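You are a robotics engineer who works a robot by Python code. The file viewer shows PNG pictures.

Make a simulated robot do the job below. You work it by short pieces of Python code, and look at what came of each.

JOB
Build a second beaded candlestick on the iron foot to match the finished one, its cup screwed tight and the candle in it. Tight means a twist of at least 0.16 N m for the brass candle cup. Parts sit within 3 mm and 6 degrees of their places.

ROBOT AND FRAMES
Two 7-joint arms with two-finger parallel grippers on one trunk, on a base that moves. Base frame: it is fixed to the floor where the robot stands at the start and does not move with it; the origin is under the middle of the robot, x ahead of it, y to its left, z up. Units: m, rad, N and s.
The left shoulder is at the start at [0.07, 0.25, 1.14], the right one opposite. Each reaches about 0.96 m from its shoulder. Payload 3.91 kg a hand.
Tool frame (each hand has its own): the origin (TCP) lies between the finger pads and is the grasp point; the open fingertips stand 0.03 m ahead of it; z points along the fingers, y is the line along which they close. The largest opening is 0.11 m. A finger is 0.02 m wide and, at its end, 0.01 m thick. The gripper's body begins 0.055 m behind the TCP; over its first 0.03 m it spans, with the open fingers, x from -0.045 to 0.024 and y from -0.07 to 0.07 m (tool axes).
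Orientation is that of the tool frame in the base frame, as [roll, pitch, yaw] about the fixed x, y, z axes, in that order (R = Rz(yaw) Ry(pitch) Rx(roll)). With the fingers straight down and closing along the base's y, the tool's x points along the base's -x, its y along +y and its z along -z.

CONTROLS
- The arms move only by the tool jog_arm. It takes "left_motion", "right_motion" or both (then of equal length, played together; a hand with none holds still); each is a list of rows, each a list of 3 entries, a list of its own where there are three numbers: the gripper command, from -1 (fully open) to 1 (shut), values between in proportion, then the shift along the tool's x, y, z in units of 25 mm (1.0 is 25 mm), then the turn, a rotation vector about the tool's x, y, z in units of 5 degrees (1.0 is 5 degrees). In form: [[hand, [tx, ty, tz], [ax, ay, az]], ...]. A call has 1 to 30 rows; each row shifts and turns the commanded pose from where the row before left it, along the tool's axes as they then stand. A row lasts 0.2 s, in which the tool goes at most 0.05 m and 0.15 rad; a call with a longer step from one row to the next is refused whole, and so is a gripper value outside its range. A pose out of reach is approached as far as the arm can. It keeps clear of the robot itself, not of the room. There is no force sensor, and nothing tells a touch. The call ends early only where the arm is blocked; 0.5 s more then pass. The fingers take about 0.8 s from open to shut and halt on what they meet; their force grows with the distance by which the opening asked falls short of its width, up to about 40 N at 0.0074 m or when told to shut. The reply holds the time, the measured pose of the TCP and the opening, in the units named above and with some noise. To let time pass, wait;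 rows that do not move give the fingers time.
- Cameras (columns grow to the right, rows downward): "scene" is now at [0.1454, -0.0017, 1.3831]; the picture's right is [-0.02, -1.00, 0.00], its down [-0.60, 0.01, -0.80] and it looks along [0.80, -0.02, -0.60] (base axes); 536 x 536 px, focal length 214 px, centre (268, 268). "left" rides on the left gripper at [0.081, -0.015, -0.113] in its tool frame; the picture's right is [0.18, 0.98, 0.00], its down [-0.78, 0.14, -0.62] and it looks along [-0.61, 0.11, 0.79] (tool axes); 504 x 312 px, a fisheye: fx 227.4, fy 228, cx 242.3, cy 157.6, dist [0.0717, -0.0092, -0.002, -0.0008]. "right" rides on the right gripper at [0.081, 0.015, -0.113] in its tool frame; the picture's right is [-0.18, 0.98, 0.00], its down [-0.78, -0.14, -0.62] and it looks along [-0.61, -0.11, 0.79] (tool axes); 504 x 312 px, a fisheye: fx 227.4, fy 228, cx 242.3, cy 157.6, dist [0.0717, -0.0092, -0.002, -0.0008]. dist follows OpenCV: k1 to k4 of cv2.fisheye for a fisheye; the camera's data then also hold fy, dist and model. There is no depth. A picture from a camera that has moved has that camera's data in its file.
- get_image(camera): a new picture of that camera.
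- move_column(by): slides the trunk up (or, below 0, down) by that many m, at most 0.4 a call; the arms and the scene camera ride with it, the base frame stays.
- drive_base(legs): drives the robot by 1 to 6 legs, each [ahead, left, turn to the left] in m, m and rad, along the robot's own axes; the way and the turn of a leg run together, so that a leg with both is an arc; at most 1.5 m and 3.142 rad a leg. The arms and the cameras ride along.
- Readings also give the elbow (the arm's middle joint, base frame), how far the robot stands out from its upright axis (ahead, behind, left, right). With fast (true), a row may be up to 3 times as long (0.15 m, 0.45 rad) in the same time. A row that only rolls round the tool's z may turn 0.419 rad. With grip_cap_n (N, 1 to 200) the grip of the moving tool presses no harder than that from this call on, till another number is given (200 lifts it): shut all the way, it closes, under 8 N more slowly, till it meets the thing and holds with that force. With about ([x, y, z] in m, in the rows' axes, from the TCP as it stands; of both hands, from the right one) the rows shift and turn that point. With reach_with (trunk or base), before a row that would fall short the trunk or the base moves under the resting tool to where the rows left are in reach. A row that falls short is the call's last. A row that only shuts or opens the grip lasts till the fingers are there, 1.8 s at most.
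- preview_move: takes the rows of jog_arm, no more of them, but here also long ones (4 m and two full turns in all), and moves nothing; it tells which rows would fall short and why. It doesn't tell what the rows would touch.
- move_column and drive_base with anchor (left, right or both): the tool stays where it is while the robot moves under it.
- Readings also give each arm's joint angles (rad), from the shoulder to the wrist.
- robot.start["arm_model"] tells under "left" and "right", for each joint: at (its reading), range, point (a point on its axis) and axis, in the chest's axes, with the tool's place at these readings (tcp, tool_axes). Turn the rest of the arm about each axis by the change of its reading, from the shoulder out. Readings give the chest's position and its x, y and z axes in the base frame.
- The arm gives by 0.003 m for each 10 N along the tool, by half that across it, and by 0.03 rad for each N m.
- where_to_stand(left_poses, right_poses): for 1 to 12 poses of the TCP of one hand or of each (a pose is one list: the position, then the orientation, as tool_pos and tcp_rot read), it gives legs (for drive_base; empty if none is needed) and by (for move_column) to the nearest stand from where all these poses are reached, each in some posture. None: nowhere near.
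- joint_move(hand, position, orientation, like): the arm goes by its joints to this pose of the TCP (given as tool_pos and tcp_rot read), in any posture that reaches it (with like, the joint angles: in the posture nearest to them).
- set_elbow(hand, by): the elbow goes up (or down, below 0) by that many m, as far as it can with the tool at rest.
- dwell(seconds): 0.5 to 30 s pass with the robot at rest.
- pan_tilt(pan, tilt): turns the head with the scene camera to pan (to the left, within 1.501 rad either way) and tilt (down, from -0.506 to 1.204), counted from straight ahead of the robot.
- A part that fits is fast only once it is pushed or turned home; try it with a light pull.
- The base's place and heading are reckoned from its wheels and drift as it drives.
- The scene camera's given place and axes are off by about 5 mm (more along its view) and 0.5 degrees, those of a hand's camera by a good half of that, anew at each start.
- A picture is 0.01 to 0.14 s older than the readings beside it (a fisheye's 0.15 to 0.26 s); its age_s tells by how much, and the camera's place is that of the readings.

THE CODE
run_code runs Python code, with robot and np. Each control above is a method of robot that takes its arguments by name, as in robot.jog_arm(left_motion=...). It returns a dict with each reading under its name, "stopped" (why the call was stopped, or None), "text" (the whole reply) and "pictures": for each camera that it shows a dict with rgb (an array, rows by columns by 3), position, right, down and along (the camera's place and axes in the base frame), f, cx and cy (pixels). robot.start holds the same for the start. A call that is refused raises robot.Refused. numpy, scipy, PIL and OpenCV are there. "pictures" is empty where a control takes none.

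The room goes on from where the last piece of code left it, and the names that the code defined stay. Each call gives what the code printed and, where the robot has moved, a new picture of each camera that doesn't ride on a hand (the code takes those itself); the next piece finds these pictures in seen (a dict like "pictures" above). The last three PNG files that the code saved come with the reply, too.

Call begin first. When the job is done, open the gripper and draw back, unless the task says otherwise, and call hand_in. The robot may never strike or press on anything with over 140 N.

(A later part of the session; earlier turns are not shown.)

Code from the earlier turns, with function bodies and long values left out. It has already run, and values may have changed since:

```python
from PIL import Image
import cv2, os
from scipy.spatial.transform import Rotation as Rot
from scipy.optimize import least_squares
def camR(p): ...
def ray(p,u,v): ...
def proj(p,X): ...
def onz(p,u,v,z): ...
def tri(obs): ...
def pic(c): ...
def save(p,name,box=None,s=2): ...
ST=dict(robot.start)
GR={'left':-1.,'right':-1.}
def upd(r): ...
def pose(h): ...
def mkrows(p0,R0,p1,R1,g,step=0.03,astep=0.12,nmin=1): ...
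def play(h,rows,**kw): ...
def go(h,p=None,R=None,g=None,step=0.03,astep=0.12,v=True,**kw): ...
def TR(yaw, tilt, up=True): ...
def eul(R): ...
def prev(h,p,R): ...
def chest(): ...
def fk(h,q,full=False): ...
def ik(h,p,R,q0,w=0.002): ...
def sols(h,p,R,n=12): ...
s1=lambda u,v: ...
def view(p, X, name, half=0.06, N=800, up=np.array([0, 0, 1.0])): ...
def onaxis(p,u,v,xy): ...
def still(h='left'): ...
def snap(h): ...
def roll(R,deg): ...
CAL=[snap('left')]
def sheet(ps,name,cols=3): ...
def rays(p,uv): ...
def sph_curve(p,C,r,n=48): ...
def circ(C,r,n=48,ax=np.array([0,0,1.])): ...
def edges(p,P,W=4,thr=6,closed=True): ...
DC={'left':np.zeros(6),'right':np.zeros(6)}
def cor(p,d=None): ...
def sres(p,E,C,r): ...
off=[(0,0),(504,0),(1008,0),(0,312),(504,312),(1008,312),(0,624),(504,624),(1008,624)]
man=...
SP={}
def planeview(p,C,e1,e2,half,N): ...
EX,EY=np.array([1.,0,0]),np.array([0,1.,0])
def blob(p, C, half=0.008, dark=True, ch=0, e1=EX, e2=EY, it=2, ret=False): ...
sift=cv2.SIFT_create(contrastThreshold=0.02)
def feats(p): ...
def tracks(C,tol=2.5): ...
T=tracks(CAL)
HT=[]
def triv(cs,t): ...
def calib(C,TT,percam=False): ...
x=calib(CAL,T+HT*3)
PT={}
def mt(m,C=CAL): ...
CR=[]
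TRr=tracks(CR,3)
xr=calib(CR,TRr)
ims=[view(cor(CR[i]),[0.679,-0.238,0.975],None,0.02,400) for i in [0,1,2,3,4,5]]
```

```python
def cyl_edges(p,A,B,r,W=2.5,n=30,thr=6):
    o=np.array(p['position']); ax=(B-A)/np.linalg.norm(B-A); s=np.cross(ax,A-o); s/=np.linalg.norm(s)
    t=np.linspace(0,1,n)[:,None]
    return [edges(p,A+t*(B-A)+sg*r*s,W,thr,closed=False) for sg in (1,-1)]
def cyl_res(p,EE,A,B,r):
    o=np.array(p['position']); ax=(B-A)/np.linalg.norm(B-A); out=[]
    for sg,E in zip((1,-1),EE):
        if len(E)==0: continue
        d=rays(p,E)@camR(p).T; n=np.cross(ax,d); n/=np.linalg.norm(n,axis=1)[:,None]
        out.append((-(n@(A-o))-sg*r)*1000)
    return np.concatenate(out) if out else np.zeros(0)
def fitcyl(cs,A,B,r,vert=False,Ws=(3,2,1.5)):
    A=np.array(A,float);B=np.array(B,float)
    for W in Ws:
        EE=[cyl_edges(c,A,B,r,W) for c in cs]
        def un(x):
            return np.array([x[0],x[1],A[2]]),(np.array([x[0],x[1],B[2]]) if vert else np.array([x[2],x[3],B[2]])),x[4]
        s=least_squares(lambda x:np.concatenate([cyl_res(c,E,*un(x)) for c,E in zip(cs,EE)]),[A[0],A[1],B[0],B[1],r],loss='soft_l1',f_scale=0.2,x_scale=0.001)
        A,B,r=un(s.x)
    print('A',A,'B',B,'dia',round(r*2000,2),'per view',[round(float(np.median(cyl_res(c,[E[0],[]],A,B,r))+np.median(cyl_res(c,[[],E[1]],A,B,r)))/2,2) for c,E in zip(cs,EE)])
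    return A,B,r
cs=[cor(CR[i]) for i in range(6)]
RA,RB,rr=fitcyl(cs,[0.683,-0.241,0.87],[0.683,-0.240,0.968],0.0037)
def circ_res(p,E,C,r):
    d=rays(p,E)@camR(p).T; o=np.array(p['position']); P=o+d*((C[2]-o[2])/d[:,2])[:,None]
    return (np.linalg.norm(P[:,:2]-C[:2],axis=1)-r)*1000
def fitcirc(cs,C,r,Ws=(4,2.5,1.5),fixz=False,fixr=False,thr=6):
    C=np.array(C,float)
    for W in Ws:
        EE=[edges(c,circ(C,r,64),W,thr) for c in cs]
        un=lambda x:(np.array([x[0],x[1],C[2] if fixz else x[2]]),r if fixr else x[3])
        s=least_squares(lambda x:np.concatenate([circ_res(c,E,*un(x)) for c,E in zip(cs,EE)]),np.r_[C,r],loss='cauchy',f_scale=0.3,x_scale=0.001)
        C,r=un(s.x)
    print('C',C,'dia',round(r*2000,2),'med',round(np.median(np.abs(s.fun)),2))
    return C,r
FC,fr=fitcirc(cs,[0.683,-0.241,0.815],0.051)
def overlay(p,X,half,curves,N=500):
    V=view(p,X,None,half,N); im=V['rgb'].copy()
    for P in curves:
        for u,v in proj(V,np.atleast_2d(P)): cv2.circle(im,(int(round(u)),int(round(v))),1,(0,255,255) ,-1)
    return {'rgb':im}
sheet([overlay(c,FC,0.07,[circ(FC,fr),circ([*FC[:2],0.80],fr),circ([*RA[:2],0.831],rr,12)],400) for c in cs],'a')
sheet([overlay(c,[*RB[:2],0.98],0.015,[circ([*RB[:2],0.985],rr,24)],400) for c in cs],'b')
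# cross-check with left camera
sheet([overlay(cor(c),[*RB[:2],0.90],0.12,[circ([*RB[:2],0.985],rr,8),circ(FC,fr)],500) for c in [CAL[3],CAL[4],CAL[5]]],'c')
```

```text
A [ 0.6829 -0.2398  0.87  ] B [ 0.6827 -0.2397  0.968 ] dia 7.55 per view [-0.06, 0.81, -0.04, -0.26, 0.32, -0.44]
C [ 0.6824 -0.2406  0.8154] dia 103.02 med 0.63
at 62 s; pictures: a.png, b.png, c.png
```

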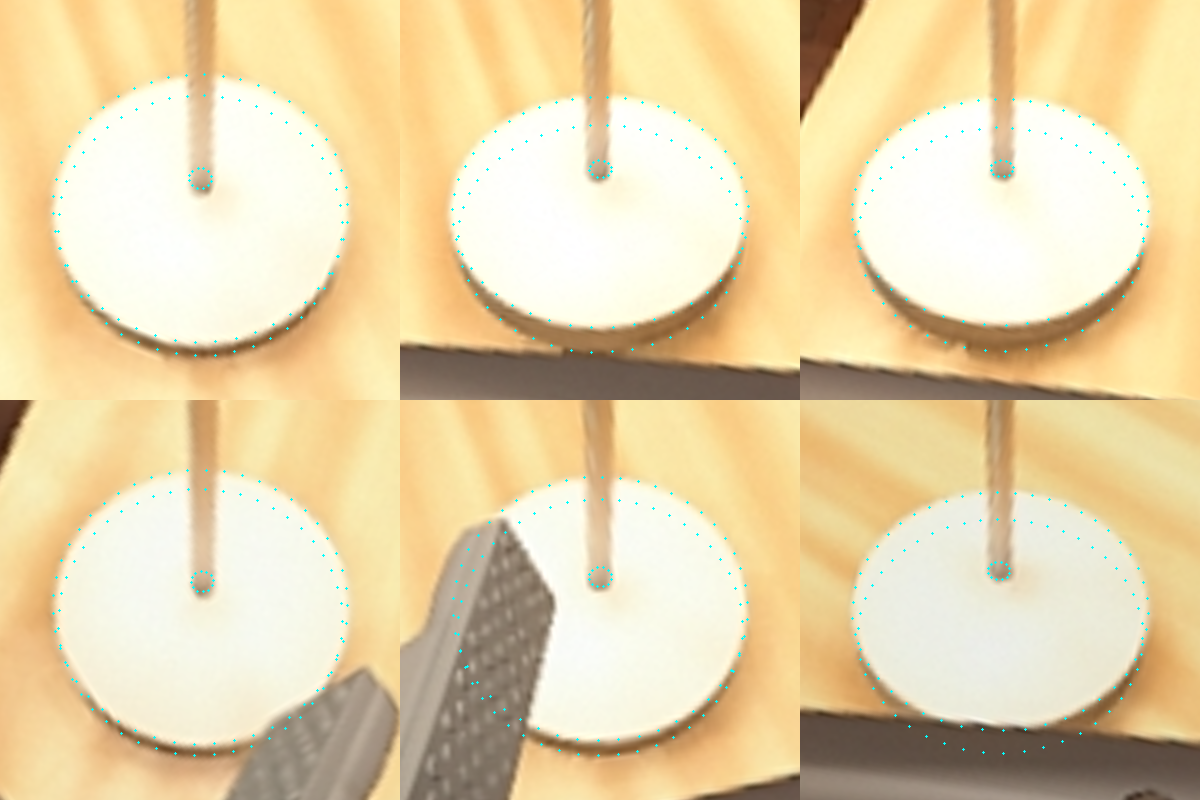

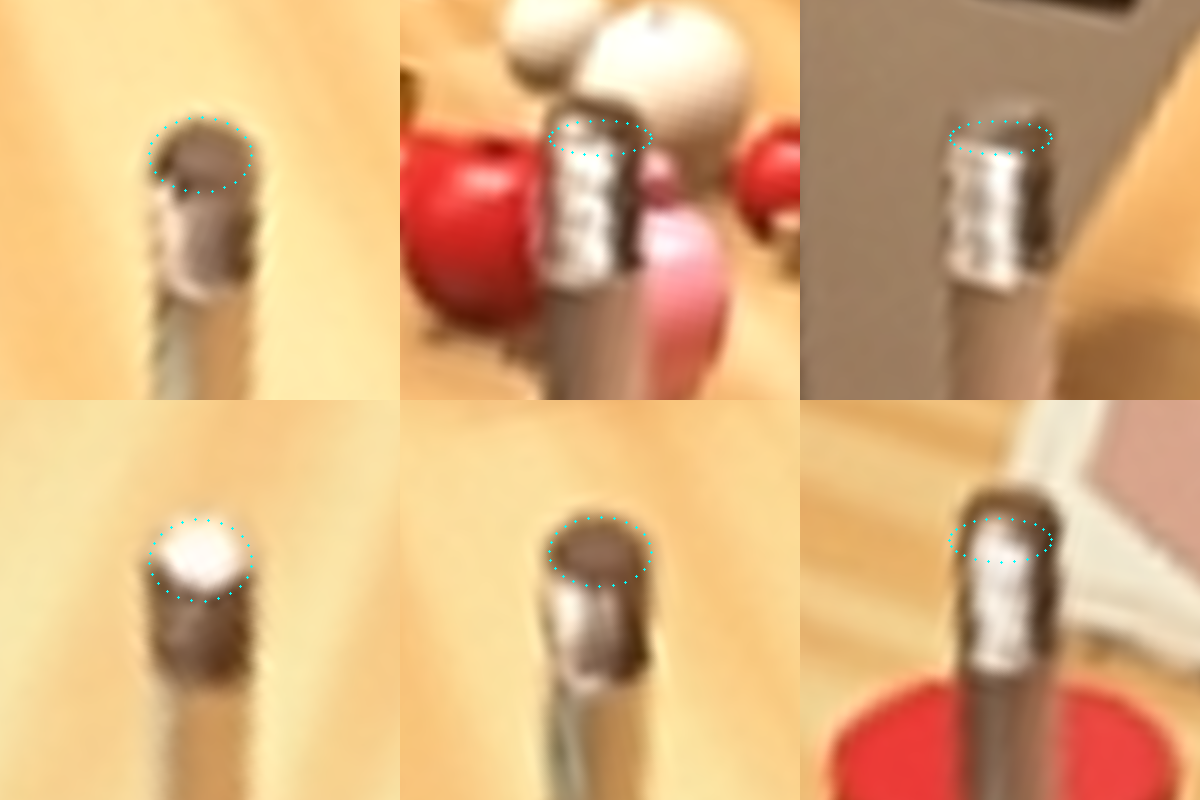

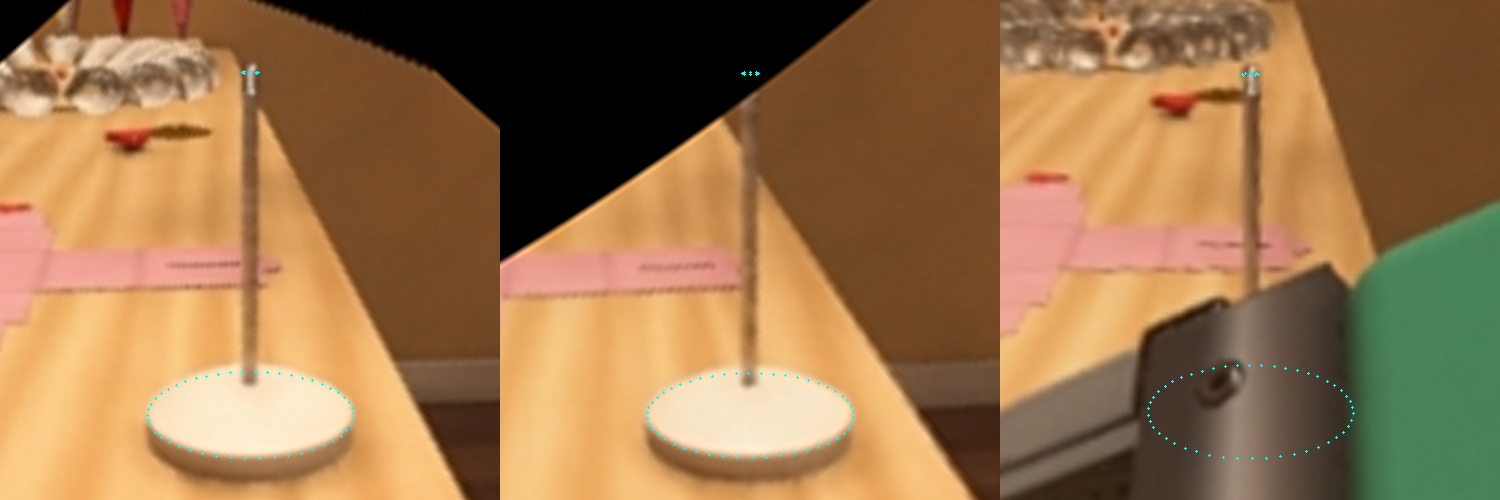

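```python
ROD=np.array([0.6828,-0.2398]); RTOP=0.9875
Mi=np.diag([1,-1,1.])
pp=[c['tR'].T@(c['position']-c['tp']) for c in CAL]+[Mi@(c['tR'].T@(c['position']-c['tp'])) for c in CR]
RRs=[c['tR'].T@camR(c) for c in CAL]+[Mi@(c['tR'].T@camR(c))@np.diag([-1,1,1.]) for c in CR]
print(np.mean(pp[:9],0),np.mean(pp[9:],0),np.std(pp,0))
Rm=Rot.from_matrix(np.array(RRs)).mean().as_matrix(); print(Rm.T)
mp=np.array([0.081,-0.0147,-0.113])
MNT={'left':(mp,Rm),'right':(Mi@mp,Mi@Rm@np.diag([-1,1,1.]))}
def campose(p,h):
    R=camR(p)@MNT[h][1].T; return np.array(p['position'])-R@MNT[h][0],R
def pose(h): return campose(pic(h),h)
def snap(h):
    p=pic(h); p['hand']=h; tp,tR=campose(p,h); q=cor(p); q['tp'],q['tR']=tp,tR; return q
def gcmd(w): return 1-2*w/0.11
def grip(h,g,n=1,**kw):
    GR[h]=g; r=play(h,[[float(g),[0,0,0],[0,0,0]]]*n,**kw); print(h,'opening',ST[h+'_opening']); return r
def fine(h,p,R,n=3,tol=0.0003,v=True,**kw):
    for i in range(n):
        go(h,p,R,v=False,**kw); p2,R2=pose(h); e=p2-np.array(p); a=np.degrees(Rot.from_matrix(R2@R.T).as_rotvec())
        if v: print('  fine',np.round(e*1000,2),np.round(a,2))
        if np.linalg.norm(e)<tol and np.linalg.norm(a)<0.3: break
BW=np.array([0.9233,0.1423,0.8312])
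Rg=TR(-55,45)
go('right',[0.66,-0.40,1.0],TR(75,10))
go('left',[0.82,0.2,0.97],TR(-30,30))
tcp=BW-Rg@[0,0,0.015]
print(prev('left',tcp,Rg))
go('left',tcp+[0,0,0.08],Rg,g=gcmd(0.056))
fine('left',tcp+[0,0,0.05],Rg)
print(ST['left_opening'],ST['left_joint angles'])
robot.dwell(seconds=0.5)
L=snap('left');save(L,'a')
```

```text
[ 0.0809 -0.0144 -0.1131] [ 0.0801 -0.0143 -0.1113] [0.001  0.0007 0.0012]
[[ 0.1782  0.984  -0.0009]
 [-0.7759  0.1399 -0.6151]
 [-0.6051  0.1103  0.7884]]
right at [ 0.66   -0.4003  0.9971] err mm [-0.  -0.3 -2.9] deg [-0.1 -0.2 -0.2] open 0.1098
left at [0.8189 0.2    0.9711] err mm [-1.1  0.   1.1] deg [-0.1  0.2  0.1] open 0.1096
left hand would fall short: row 2 (row 2: joint 7 at its end (1 is at the shoulder); short by 0.075 m and 0.227 rad; another posture of the arm reaches the last pose; with reach_with the robot looks for a place from which the rows are in reach)
left at [0.8639 0.1799 0.949 ] err mm [-53.3  28.9  27.2] deg [-5.6 -6.2 13.9] open 0.0558
  fine [-45.9   25.26  48.58] [-4.92 -5.45 12.13]
  fine [-44.8   25.56  46.69] [-4.93 -5.49 12.17]
  fine [-44.66  24.26  46.36] [-4.41 -5.51 12.18]
0.0558 [1.915, 1.044, -2.264, 1.71, 1.541, -0.253, -2.991]
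at 69 s; pictures: scene, a.png
```

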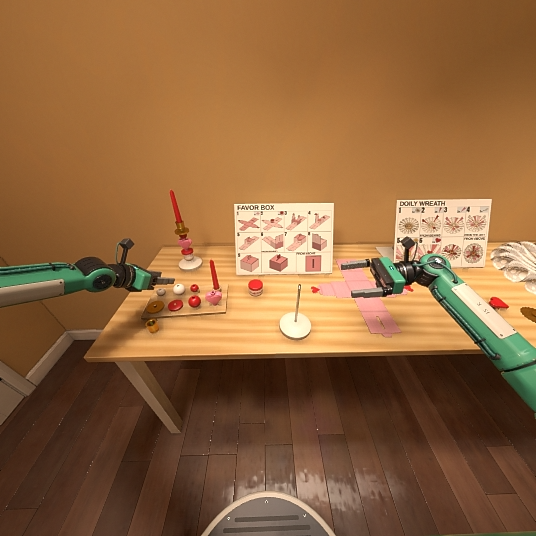

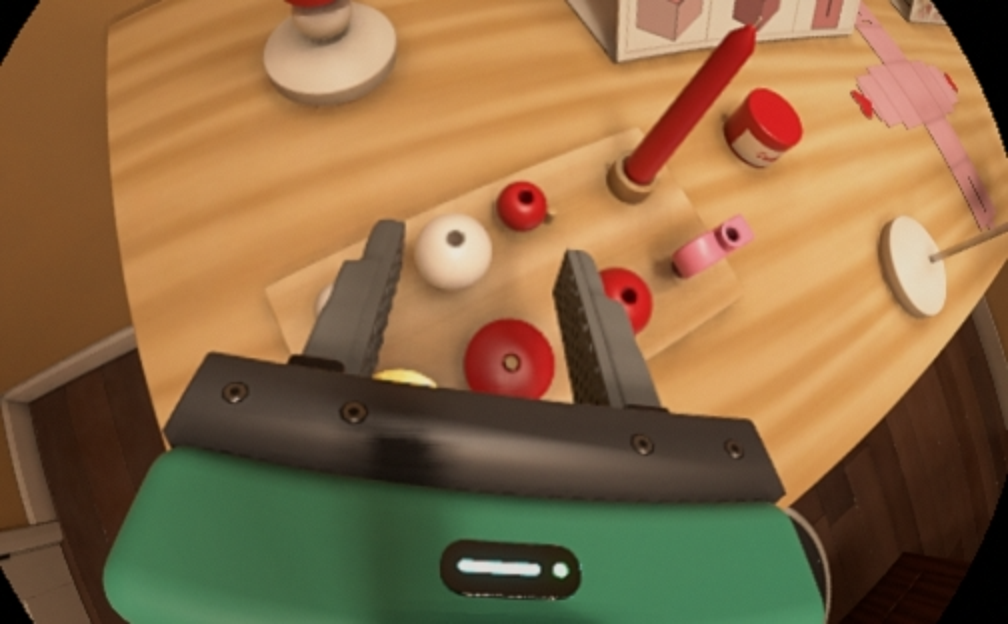

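```python
q=[1.5,1.0,-1.4,1.7,-1.6,0.6,0.1]
for nm,p,R in [('hover',tcp+[0,0,0.12],Rg),('pick',tcp,Rg),('rodtop',[*ROD,1.04],Rg),('rodbot',[*ROD,0.86],Rg),('pick-11',[0.85,0.15,0.83],TR(-11,45)),('heart',[0.83,0.01,0.86],TR(-101,45))]:
    qq,e=ik('left',np.array(p),R,q); print(nm,np.round(qq,2),round(e,4),fk('left',qq,True)[2][3])
print([ (c['tR'].T@(c['position']-c['tp']))*1000 for c in CR])
```

```text
hover [ 1.38  0.95 -1.4   1.41 -1.38  0.83 -0.43] 0.0 [0.5335 0.469  1.0992]
pick [ 1.19  0.9  -1.4   1.32 -1.38  0.67 -0.56] 0.0 [0.5329 0.4556 1.0474]
rodtop [ 1.59  0.32 -1.51  1.82 -2.11  1.07  0.87] 0.0 [0.6312 0.2392 1.1513]
rodbot [ 1.18  0.31 -1.5   1.75 -2.49  0.99  0.82] 0.0001 [0.604  0.2408 0.9972]
pick-11 [ 1.07  0.95 -1.38  1.77 -2.58  0.95  1.1 ] 0.0001 [0.5086 0.4747 1.0272]
heart [ 1.17  0.67 -1.27  1.27 -1.16  1.14 -1.19] 0.0001 [0.5731 0.3803 1.0211]
[array([  80.1403,   14.2754, -112.1086]), array([  79.6084,   13.9246, -110.9489]), array([  79.707 ,   15.0903, -110.2766]), array([  80.5757,   14.6336, -112.48  ]), array([  78.9475,   13.3035, -110.909 ]), array([  81.0403,   13.576 , -110.5911]), array([  80.0343,   13.2179, -112.4085]), array([  79.5326,   15.1203, -110.4884]), array([  81.1932,   15.4026, -111.1333])]
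at 69 s; pictures: none, as the robot has not moved
```

```python
go('left',[0.76,0.22,1.08],TR(-25,32))
qq,e=ik('left',np.array([0.78,0.2,1.08]),Rg,q);print(qq,e)
r=upd(robot.joint_move(hand='left',position=[0.78,0.2,1.08],orientation=eul(Rg),like=qq.tolist()))
print(ST['left_joint angles'])
t=prev('left',tcp+[0,0,0.08],Rg);print(t)
if 'every row' in t:
    go('left',tcp+[0,0,0.08],Rg)
    fine('left',tcp+[0,0,0.05],Rg)
print(ST['left_opening'],ST['left_joint angles'])
robot.dwell(seconds=0.5)
L=snap('left');save(L,'a')
```

```text
left at [0.7582 0.2208 1.0803] err mm [-1.8  0.8  0.3] deg [-0.3  0.  -0.2] open 0.0558
[ 1.5596  1.286  -1.3693  1.8816 -1.3753  0.9802 -0.1936] 1.663585910841401e-05
[1.602, 1.293, -1.408, 1.89, -1.361, 0.976, -0.192]
every row is in reach
left at [0.9195 0.1491 0.9234] err mm [ 2.3 -1.9  1.6] deg [-0.1  0.2 -0. ] open 0.0558
  fine [-0.52  1.91 -1.34] [ 0.36 -0.39  0.03]
  fine [-1.15  0.08  0.53] [-0.24 -0.18  0.  ]
  fine [ 0.97 -0.51 -1.72] [-0.15  0.35 -0.03]
0.0558 [1.335, 0.939, -1.503, 1.386, -1.333, 0.695, -0.499]
at 80 s; pictures: scene, a.png
```

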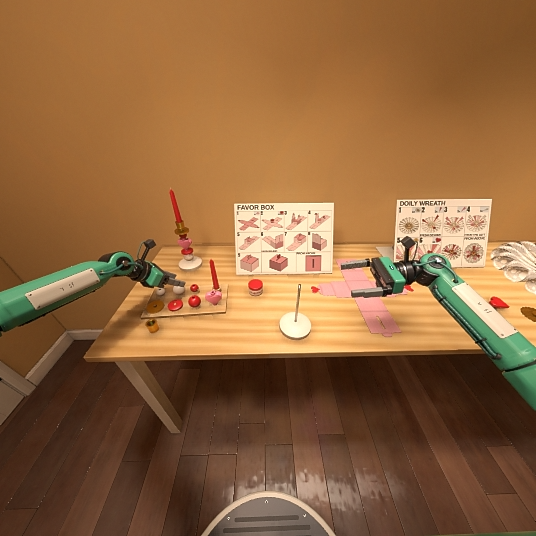

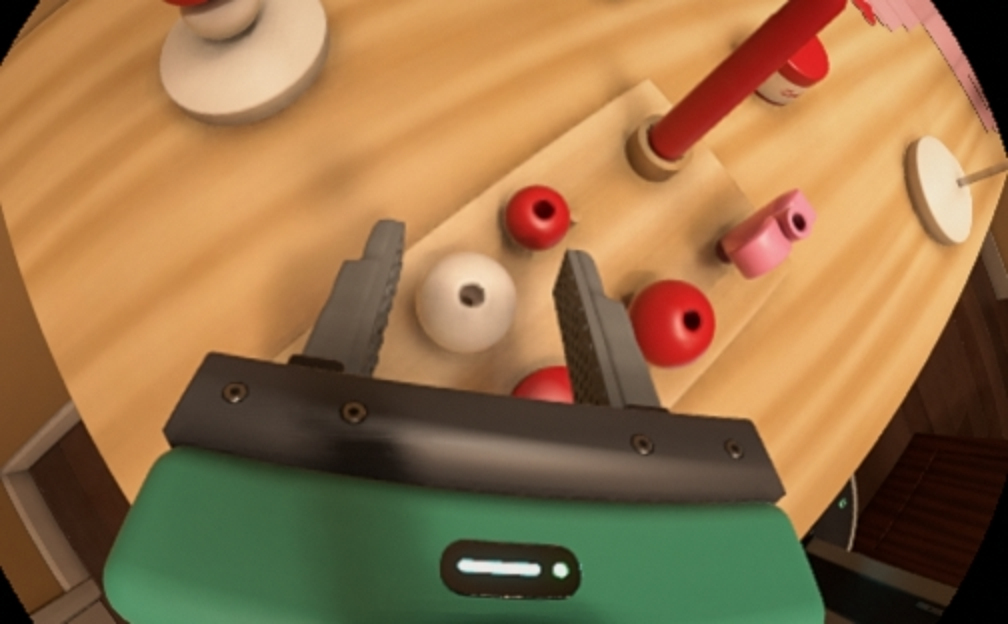

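```python
def rel(h,d=(0,0,0),rv=(0,0,0),n=1,R=None,**kw):
    R=pose(h)[1] if R is None else R
    return play(h,[[float(GR[h]),(R.T@np.array(d,float)/n/0.025).tolist(),(R.T@np.array(rv,float)/n/5).tolist()]]*n,**kw)
p0,_=pose('left')
for d in [(0,0,0),(0,0,0),(0.001,0,0),(0.001,0,0),(-0.001,0,0),(-0.001,0,0),(0,0.001,0),(0,0.001,0),(0,-.001,0),(0,-.001,0),(0,0,0.003),(0,0,-0.003),(0,0,0)]:
    rel('left',d); a=snap('left'); robot.dwell(seconds=0.5); L=snap('left')
    print(np.array(d)*1000,'cam',np.round((a['tp']-p0)*1000,2),np.round((L['tp']-p0)*1000,2),'read',np.round((ST['left_tool_pos']-p0)*1000,1),'hole',np.round((blob(L,PT['sr'],0.008,ret=True)[1]-PT['sr'])[:2]*1000,2),np.round((blob(L,PT['br'],0.008,ret=True)[1]-PT['br'])[:2]*1000,2))
```

```text
[0 0 0] cam [ 0.01  0.1  -0.  ] [ 0.   0.1 -0. ] read [-0.8  1.8  0.8] hole [-0.28  0.2 ] [0.2  0.37]
[0 0 0] cam [ 0.01  0.1  -0.  ] [ 0.   0.1 -0. ] read [-0.7  1.8  0.8] hole [-0.28  0.21] [0.22 0.38]
[1. 0. 0.] cam [ 0.45 -0.38  1.16] [ 0.48 -0.28  1.26] read [1.2 0.2 2. ] hole [-0.88 -0.06] [-0.59  0.21]
[1. 0. 0.] cam [1.62 1.94 1.45] [1.66 2.03 1.45] read [0.2 0.8 2. ] hole [-0.71  1.98] [-0.62  2.12]
[-1.  0.  0.] cam [0.03 1.28 1.58] [-0.    1.21  1.48] read [-1.1  0.4 -0.4] hole [-1.26  0.47] [-1.16  0.65]
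[-1.  0.  0.] cam [0.53 0.2  2.54] [0.44 0.1  2.64] read [0.2 0.6 2.6] hole [ 0.28 -0.33] [ 0.1  -0.14]
[0. 1. 0.] cam [-0.62  1.93  1.45] [-0.63  2.01  1.36] read [-0.2  2.2  2.1] hole [-1.07  0.93] [-0.72  1.05]
[0. 1. 0.] cam [-1.16  1.43  0.98] [-1.09  1.41  0.88] read [-1.4  2.5 -0.1] hole [-0.84 -1.41] [-0.87 -1.32]
[ 0. -1.  0.] cam [-0.73  0.93  0.39] [-0.7   0.94  0.49] read [-0.8  2.   1.1] hole [-0.4  -0.82] [-0.36 -0.71]
[ 0. -1.  0.] cam [-1.07  0.78  0.7 ] [-1.06  0.69  0.8 ] read [-0.6  1.4  1.1] hole [-0.42 -0.41] [-0.51 -0.35]
[0. 0. 3.] cam [-1.85  1.58  2.93] [-1.7   1.55  3.03] read [0.2 1.2 3.8] hole [-1.31  0.99] [-1.02  0.98]
[ 0.  0. -3.] cam [ 0.01 -0.48  1.18] [-0.09 -0.24  1.07] read [-1.   0.9 -0.6] hole [-0.1  -0.56] [-0.05 -0.46]
[0 0 0] cam [-0.1  -0.23  1.07] [-0.1  -0.23  1.07] read [-1.1  1.1 -0.7] hole [-0.1 -0.7] [-0.06 -0.52]
at 93 s; pictures: scene
```

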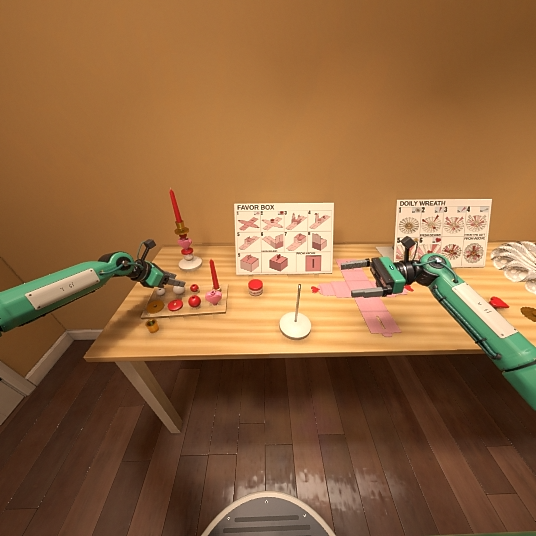

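```python
MNT={'left':(np.array([0.081,-0.0146,-0.113]),Rm),'right':(np.array([0.0803,0.0145,-0.1117]),Mi@Rm@np.diag([-1,1,1.]))}
EST={}
def rawpose(h): return np.array(ST[h+'_tool_pos'],float),Rot.from_euler('xyz',ST[h+'_tcp_rot']).as_matrix()
def meas(h):
    p1,R1=rawpose(h); p2,R2=campose(pic(h),h)
    return (p1+p2)/2,Rot.from_matrix([R1,R2]).mean().as_matrix()
def reset(h):
    p,R=meas(h); EST[h]=[p,R,0.0006**2,0.002**2]
def pose(h): return EST[h][0].copy(),EST[h][1].copy()
INN={}
def play(h,rows,**kw):
    p,R,vp,vr=EST[h]; dist=0;ang=0
    for g,t,a in rows:
        t=np.array(t)*0.025; a=np.radians(np.array(a)*5); p=p+R@t; R=R@Rot.from_rotvec(a).as_matrix(); dist+=np.linalg.norm(t); ang+=np.linalg.norm(a)
    bad=False
    for i in range(0,len(rows),30):
        r=upd(robot.jog_arm(**{h+'_motion':rows[i:i+30]},**kw))
        if r.get('stopped') or 'short' in r['text']: print(r['text']);bad=True;break
    pm,Rm_=meas(h); e=pm-p; er=Rot.from_matrix(Rm_@R.T).as_rotvec(); INN[h]=(np.round(e*1000,1),np.round(np.degrees(er),2))
    if bad or np.linalg.norm(e)>0.004 or np.linalg.norm(er)>0.02:
        print('  RESET',h,INN[h]); reset(h)
    elif dist+ang>1e-6:
        vp+=(0.004*dist)**2+(0.002*ang)**2+0.00008**2; vr+=(0.01*dist)**2+(0.005*ang)**2+0.0002**2
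        k=vp/(vp+0.0006**2); kr=vr/(vr+0.002**2)
        EST[h]=[p+k*e,Rot.from_rotvec(kr*er).as_matrix()@R,vp*(1-k),vr*(1-kr)]
    return r
def snap(h,wait=True):
    if wait: upd(robot.dwell(seconds=0.5))
    p=pic(h); p['hand']=h; tp,tR=pose(h)
    p['position']=tp+tR@MNT[h][0]; p['right'],p['down'],p['along']=(tR@MNT[h][1]).T
    q=cor(p); q['tp'],q['tR'],q['open']=tp,tR,ST[h+'_opening']; return q
def toolcam(p):
    q=dict(p); R=p['tR']; q['position']=R.T@(p['position']-p['tp'])
    for k in('right','down','along'): q[k]=R.T@p[k]
    return q
def fingers(w):
    out=[]
    for s in(1,-1):
        c=[[0.01,s*w/2,-0.02],[0.01,s*w/2,0.03],[-0.01,s*w/2,0.03],[-0.01,s*w/2,-0.02]]
        for a,b in zip(c[:-1],c[1:]): out.append(np.linspace(a,b,12))
    return np.vstack(out)
def draw(p,curves,name,box=None,s=4):
    im=Image.fromarray(p['rgb']); box=box or (0,0,im.width,im.height); im=im.crop(box); im=np.array(im.resize((im.width*s,im.height*s),Image.BICUBIC))
    for P in curves:
        for u,v in proj(p,np.atleast_2d(P)): cv2.circle(im,(int(round((u-box[0]+.5)*s-.5)),int(round((v-box[1]+.5)*s-.5))),1,(0,255,255),-1)
    if name: Image.fromarray(im).save(name+'.png')
    return {'rgb':im}
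reset('left');reset('right')
L=snap('left');Rr=snap('right')
draw(toolcam(L),[fingers(L['open']),sph_curve(toolcam(L),L['tR'].T@(BW-L['tp']),0.021)],'a',(150,80,350,220),6)
draw(toolcam(Rr),[fingers(Rr['open'])],'b',(100,80,400,220),4);
```

```text
at 94 s; pictures: scene, a.png, b.png
```

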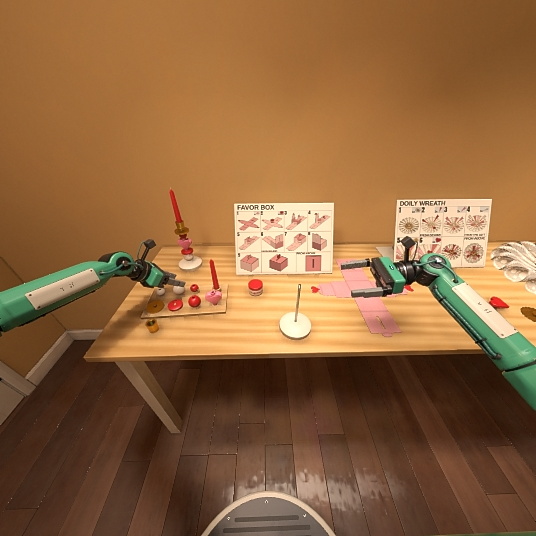

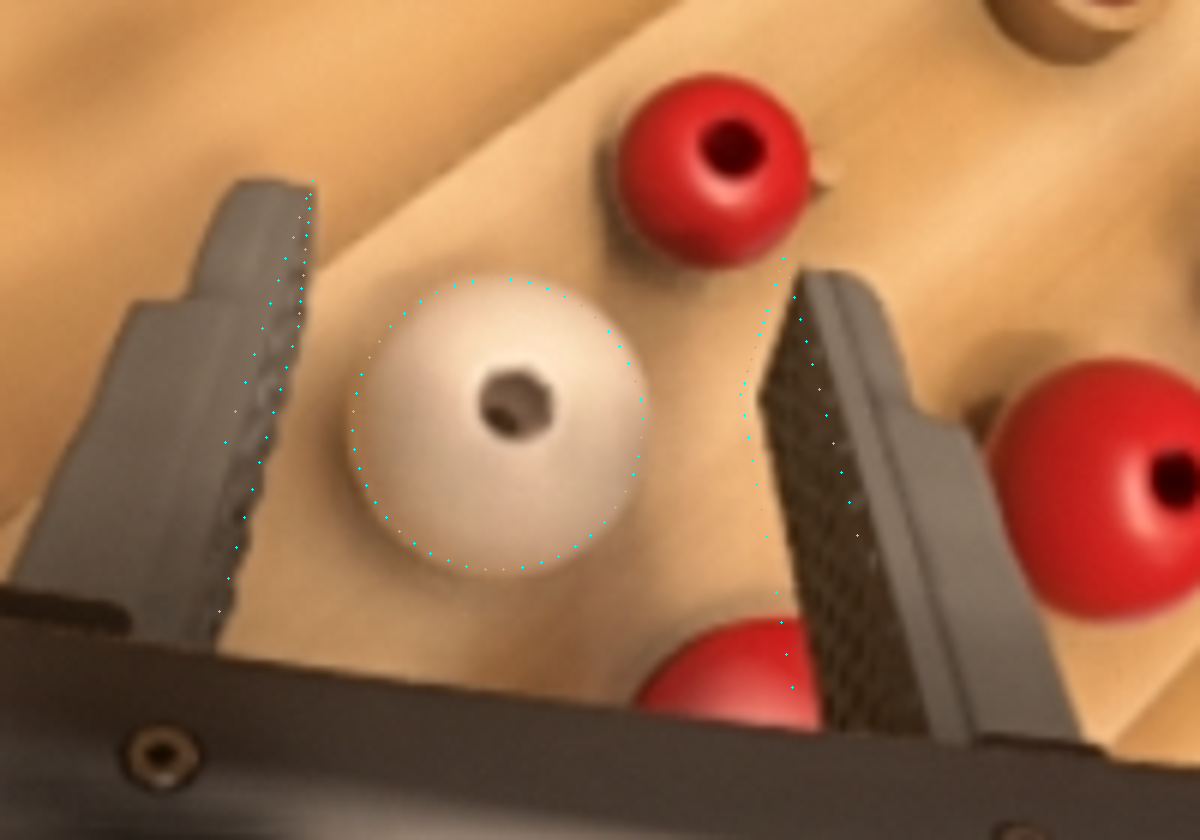

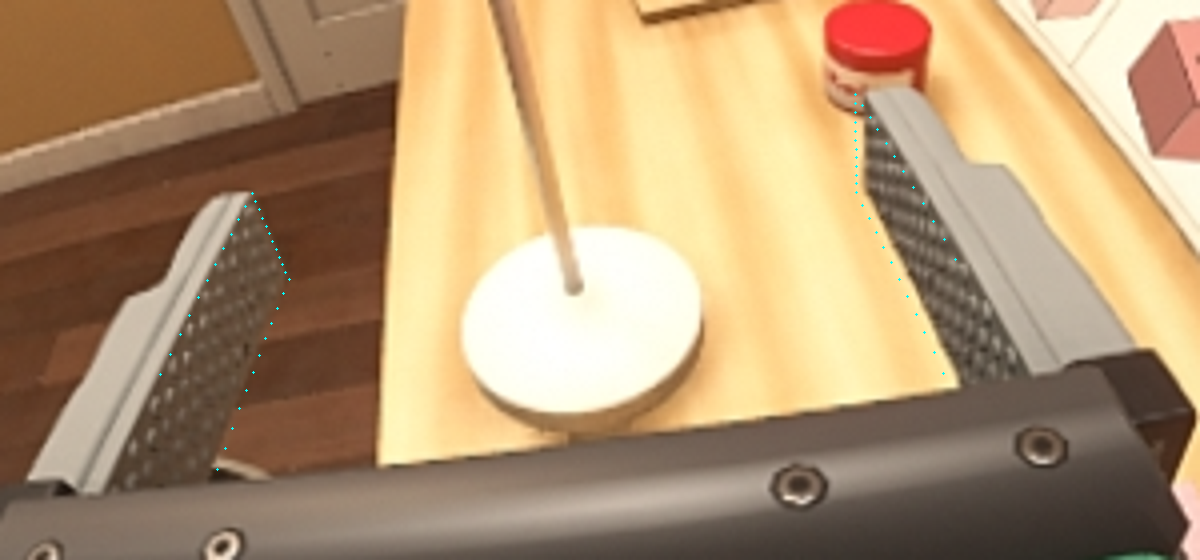

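```python
tcp=BW-Rg@[0,0.0008,0.018]
go('left',tcp+[0,0,0.02],Rg,step=0.015)
go('left',tcp,Rg,step=0.008); print(INN)
La=snap('left')
grip('left',1,grip_cap_n=15)
Lb=snap('left')
sheet([draw(toolcam(p),[sph_curve(toolcam(p),p['tR'].T@(BW-p['tp']),0.0215)],None,(180,80,320,200),5) for p in (La,Lb)],'a',2)
```

```text
left at [0.9167 0.1531 0.8643] err mm [ 0.  -0.   0.4] deg [ 0.1 -0.1 -0.1] open 0.0558
left at [0.9167 0.1527 0.8442] err mm [ 0.  -0.5  0.3] deg [0.  0.  0.1] open 0.0558
{'left': (array([ 0.1, -1.3,  0.7]), array([0.11, 0.04, 0.19]))}
left opening 0.042
at 99 s; pictures: scene, a.png
```

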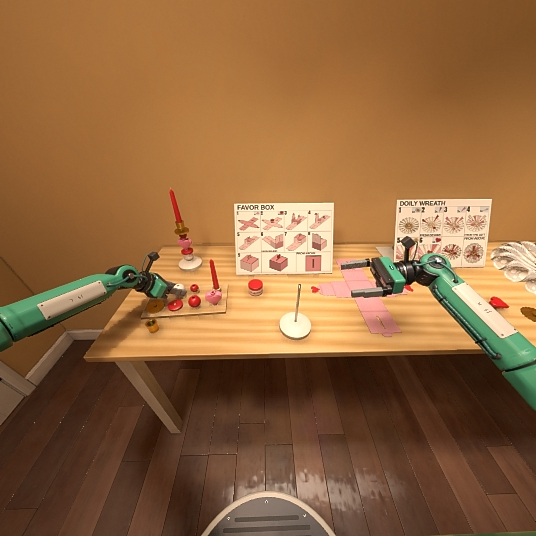

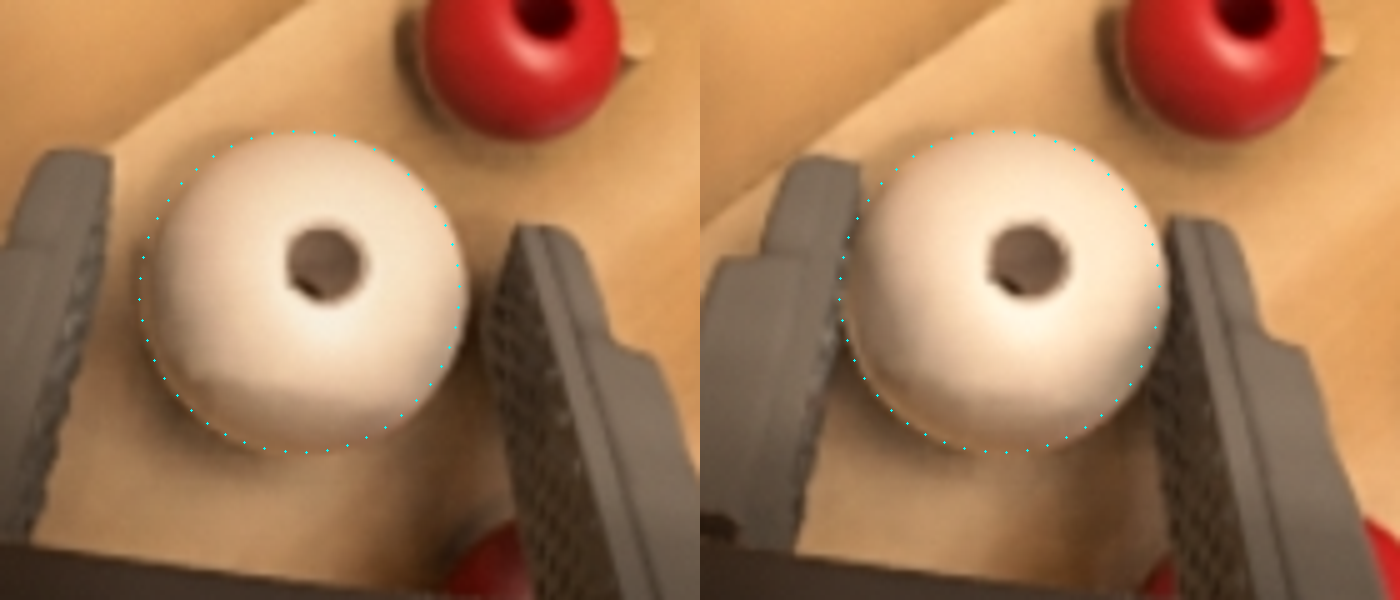

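```python
go('left',pose('left')[0]+[0,0,0.03],step=0.008)
go('left',pose('left')[0]+[0,0,0.12])
Lc=snap('left')
def campos_to_tcp(h,c,R): return np.array(c)-R@MNT[h][0]
def rview(yaw,dist,z,tilt=-12,T=None):
    T=ROD if T is None else T
    R=TR(yaw+6,tilt); c=np.r_[T-dist*np.array([np.cos(np.radians(yaw)),np.sin(np.radians(yaw))]),z]
    return campos_to_tcp('right',c,R),R
pr,Rr_=rview(20,0.21,1.03); print(pr,prev('right',pr,Rr_))
Rp=TR(-80,45)
HB=np.array([0,0.0015,0.018])
go('left',[0.86,0.1,1.09],Rg)
pl=np.r_[ROD,1.06]-Rp@HB; print(prev('left',pl,Rp))
sheet([draw(toolcam(p),[sph_curve(toolcam(p),HB,0.0215)],None,(180,80,320,200),5) for p in (Lb,Lc)],'a',2)
```

```text
left at [0.9171 0.1529 0.8743] err mm [0.4 0.2 0.1] deg [-0. -0.  0.] open 0.042
left at [0.9182 0.1537 0.9945] err mm [1.1 0.8 0.2] deg [ 0. -0.  0.] open 0.042
[ 0.5923 -0.2434  0.9747] every row is in reach
left at [0.8595 0.0995 1.0899] err mm [-0.5 -0.5 -0.1] deg [ 0.1  0.  -0.1] open 0.042
every row is in reach
at 104 s; pictures: scene, a.png
```

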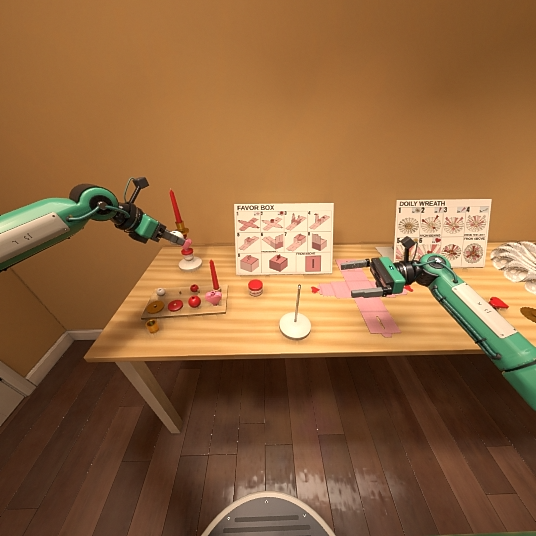

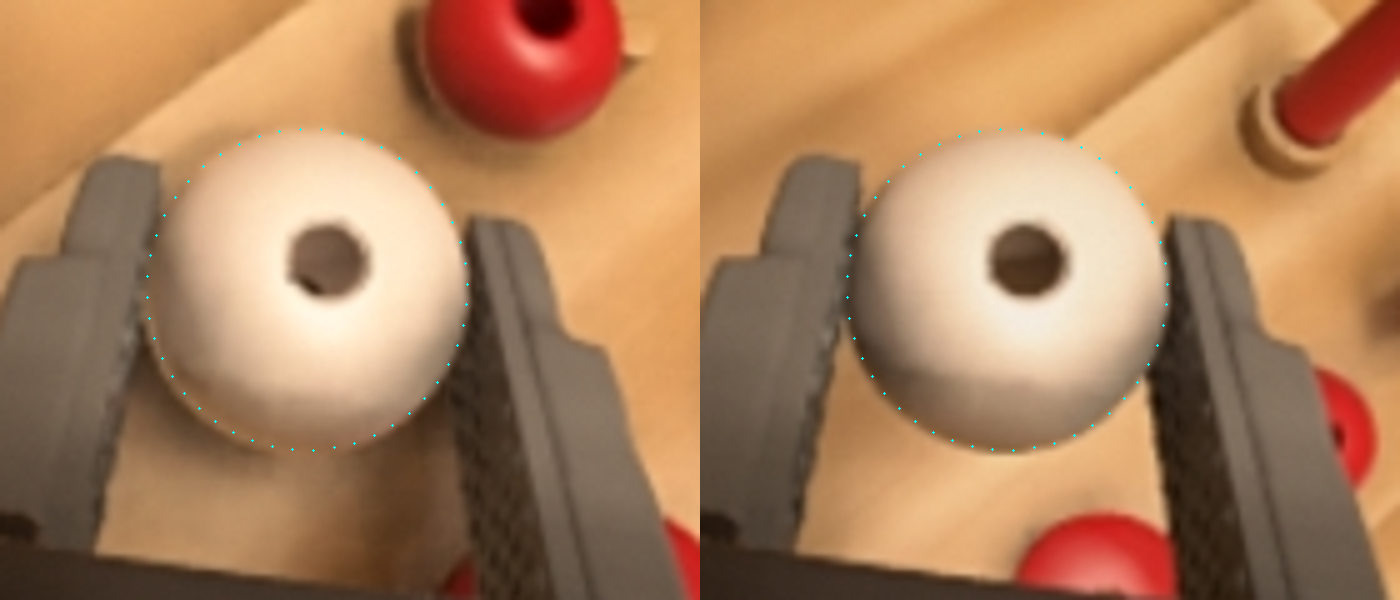

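```python
go('right',[0.57,-0.33,0.99],TR(40,0),g=0.9)
go('right',pr,Rr_); print(ST['right_joint angles'],ST['right_elbow'])
back=-np.array([np.cos(np.radians(-80)),np.sin(np.radians(-80)),0])
go('left',np.r_[ROD,1.08]+0.035*back-Rp@HB,Rp)
go('left',np.r_[ROD,1.02]+0.035*back-Rp@HB,Rp); print(ST['left_joint angles'])
L=snap('left');Rr=snap('right',False)
draw(L,[circ([*ROD,RTOP],0.003,12),circ(FC,fr)],'a',None,2)
draw(Rr,[circ([*ROD,RTOP],0.003,12),sph_curve(Rr,L['tp']+L['tR']@HB,0.0215)],'b',None,2);
```

```text
right at [ 0.5693 -0.3295  0.9909] err mm [-0.7  0.5  0.9] deg [0.2 0.1 0.1] open 0.0059
right at [ 0.5941 -0.2444  0.9753] err mm [ 1.8 -1.1  0.6] deg [-0.  -0.1 -0. ] open 0.0059
[0.471, 0.953, -1.005, 2.281, -1.035, -0.501, -1.293] [0.1904, -0.6106, 0.9284]
left at [ 0.6757 -0.1928  1.0938] err mm [-0.3 -0.3  1.1] deg [-0.3  0.2 -0. ] open 0.042
left at [ 0.6761 -0.1931  1.0323] err mm [ 0.2 -0.6 -0.4] deg [ 0.1 -0.2  0. ] open 0.042
[1.621, 0.496, -1.562, 1.847, -1.674, 0.817, 0.208]
at 112 s; pictures: scene, a.png, b.png
```

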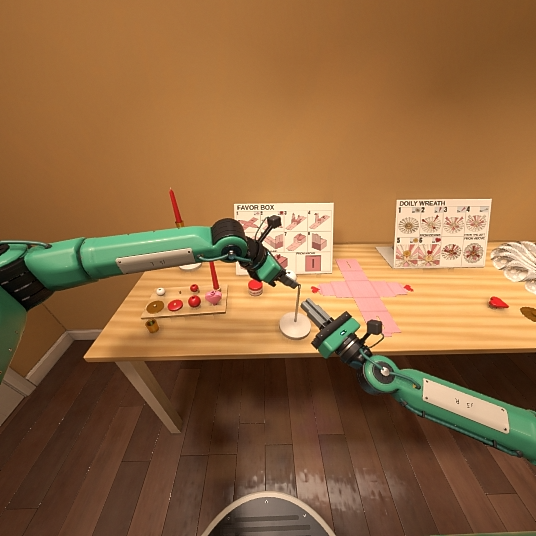

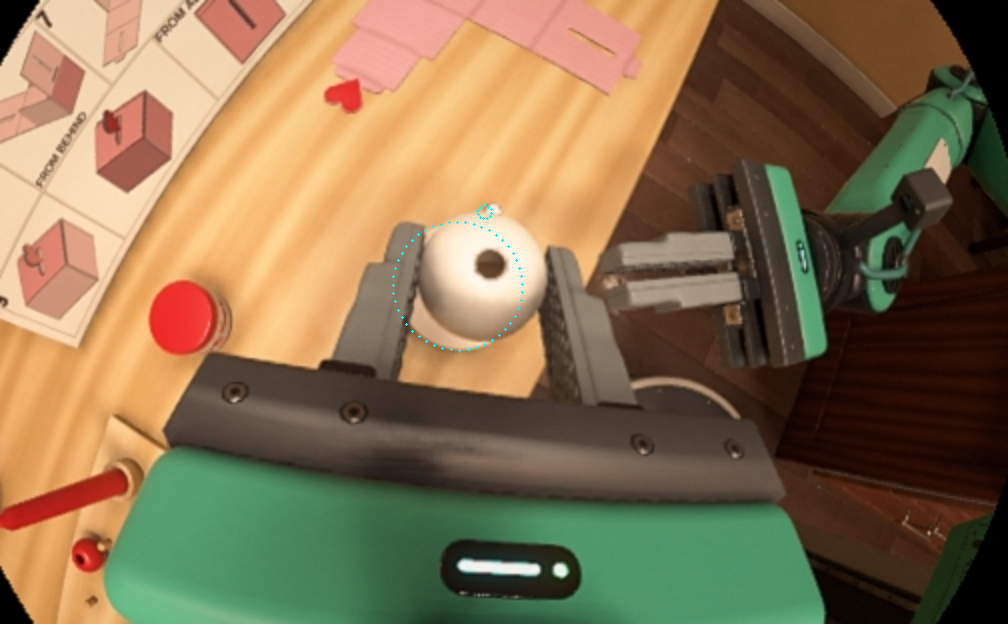

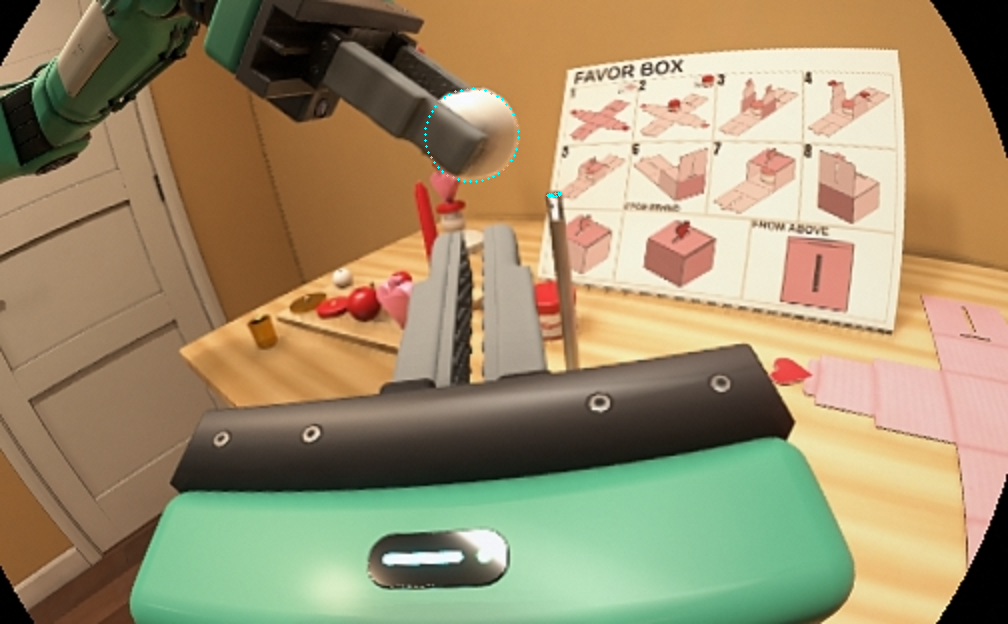

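```python
side=np.array([-back[1],back[0],0])
VS=[]
for b,s_,z in [(0.05,0.0,1.02),(0.08,-0.04,1.0),(0.08,0.035,1.04),(0.10,0.0,0.99),(0.05,-0.01,1.02)]:
    go('left',np.r_[ROD,z]+b*back+s_*side-Rp@HB,Rp,v=False); VS.append(snap('left'))
print(side)
VV=[view(c,[*ROD,RTOP],None,0.015,300) for c in VS]
sheet(VV+[view(c,[*ROD,0.83],None,0.06,300) for c in VS],'a',5)
sheet(VS,'b',3)
```

```text
[-0.9848 -0.1736  0.    ]
at 120 s; pictures: scene, a.png, b.png
```

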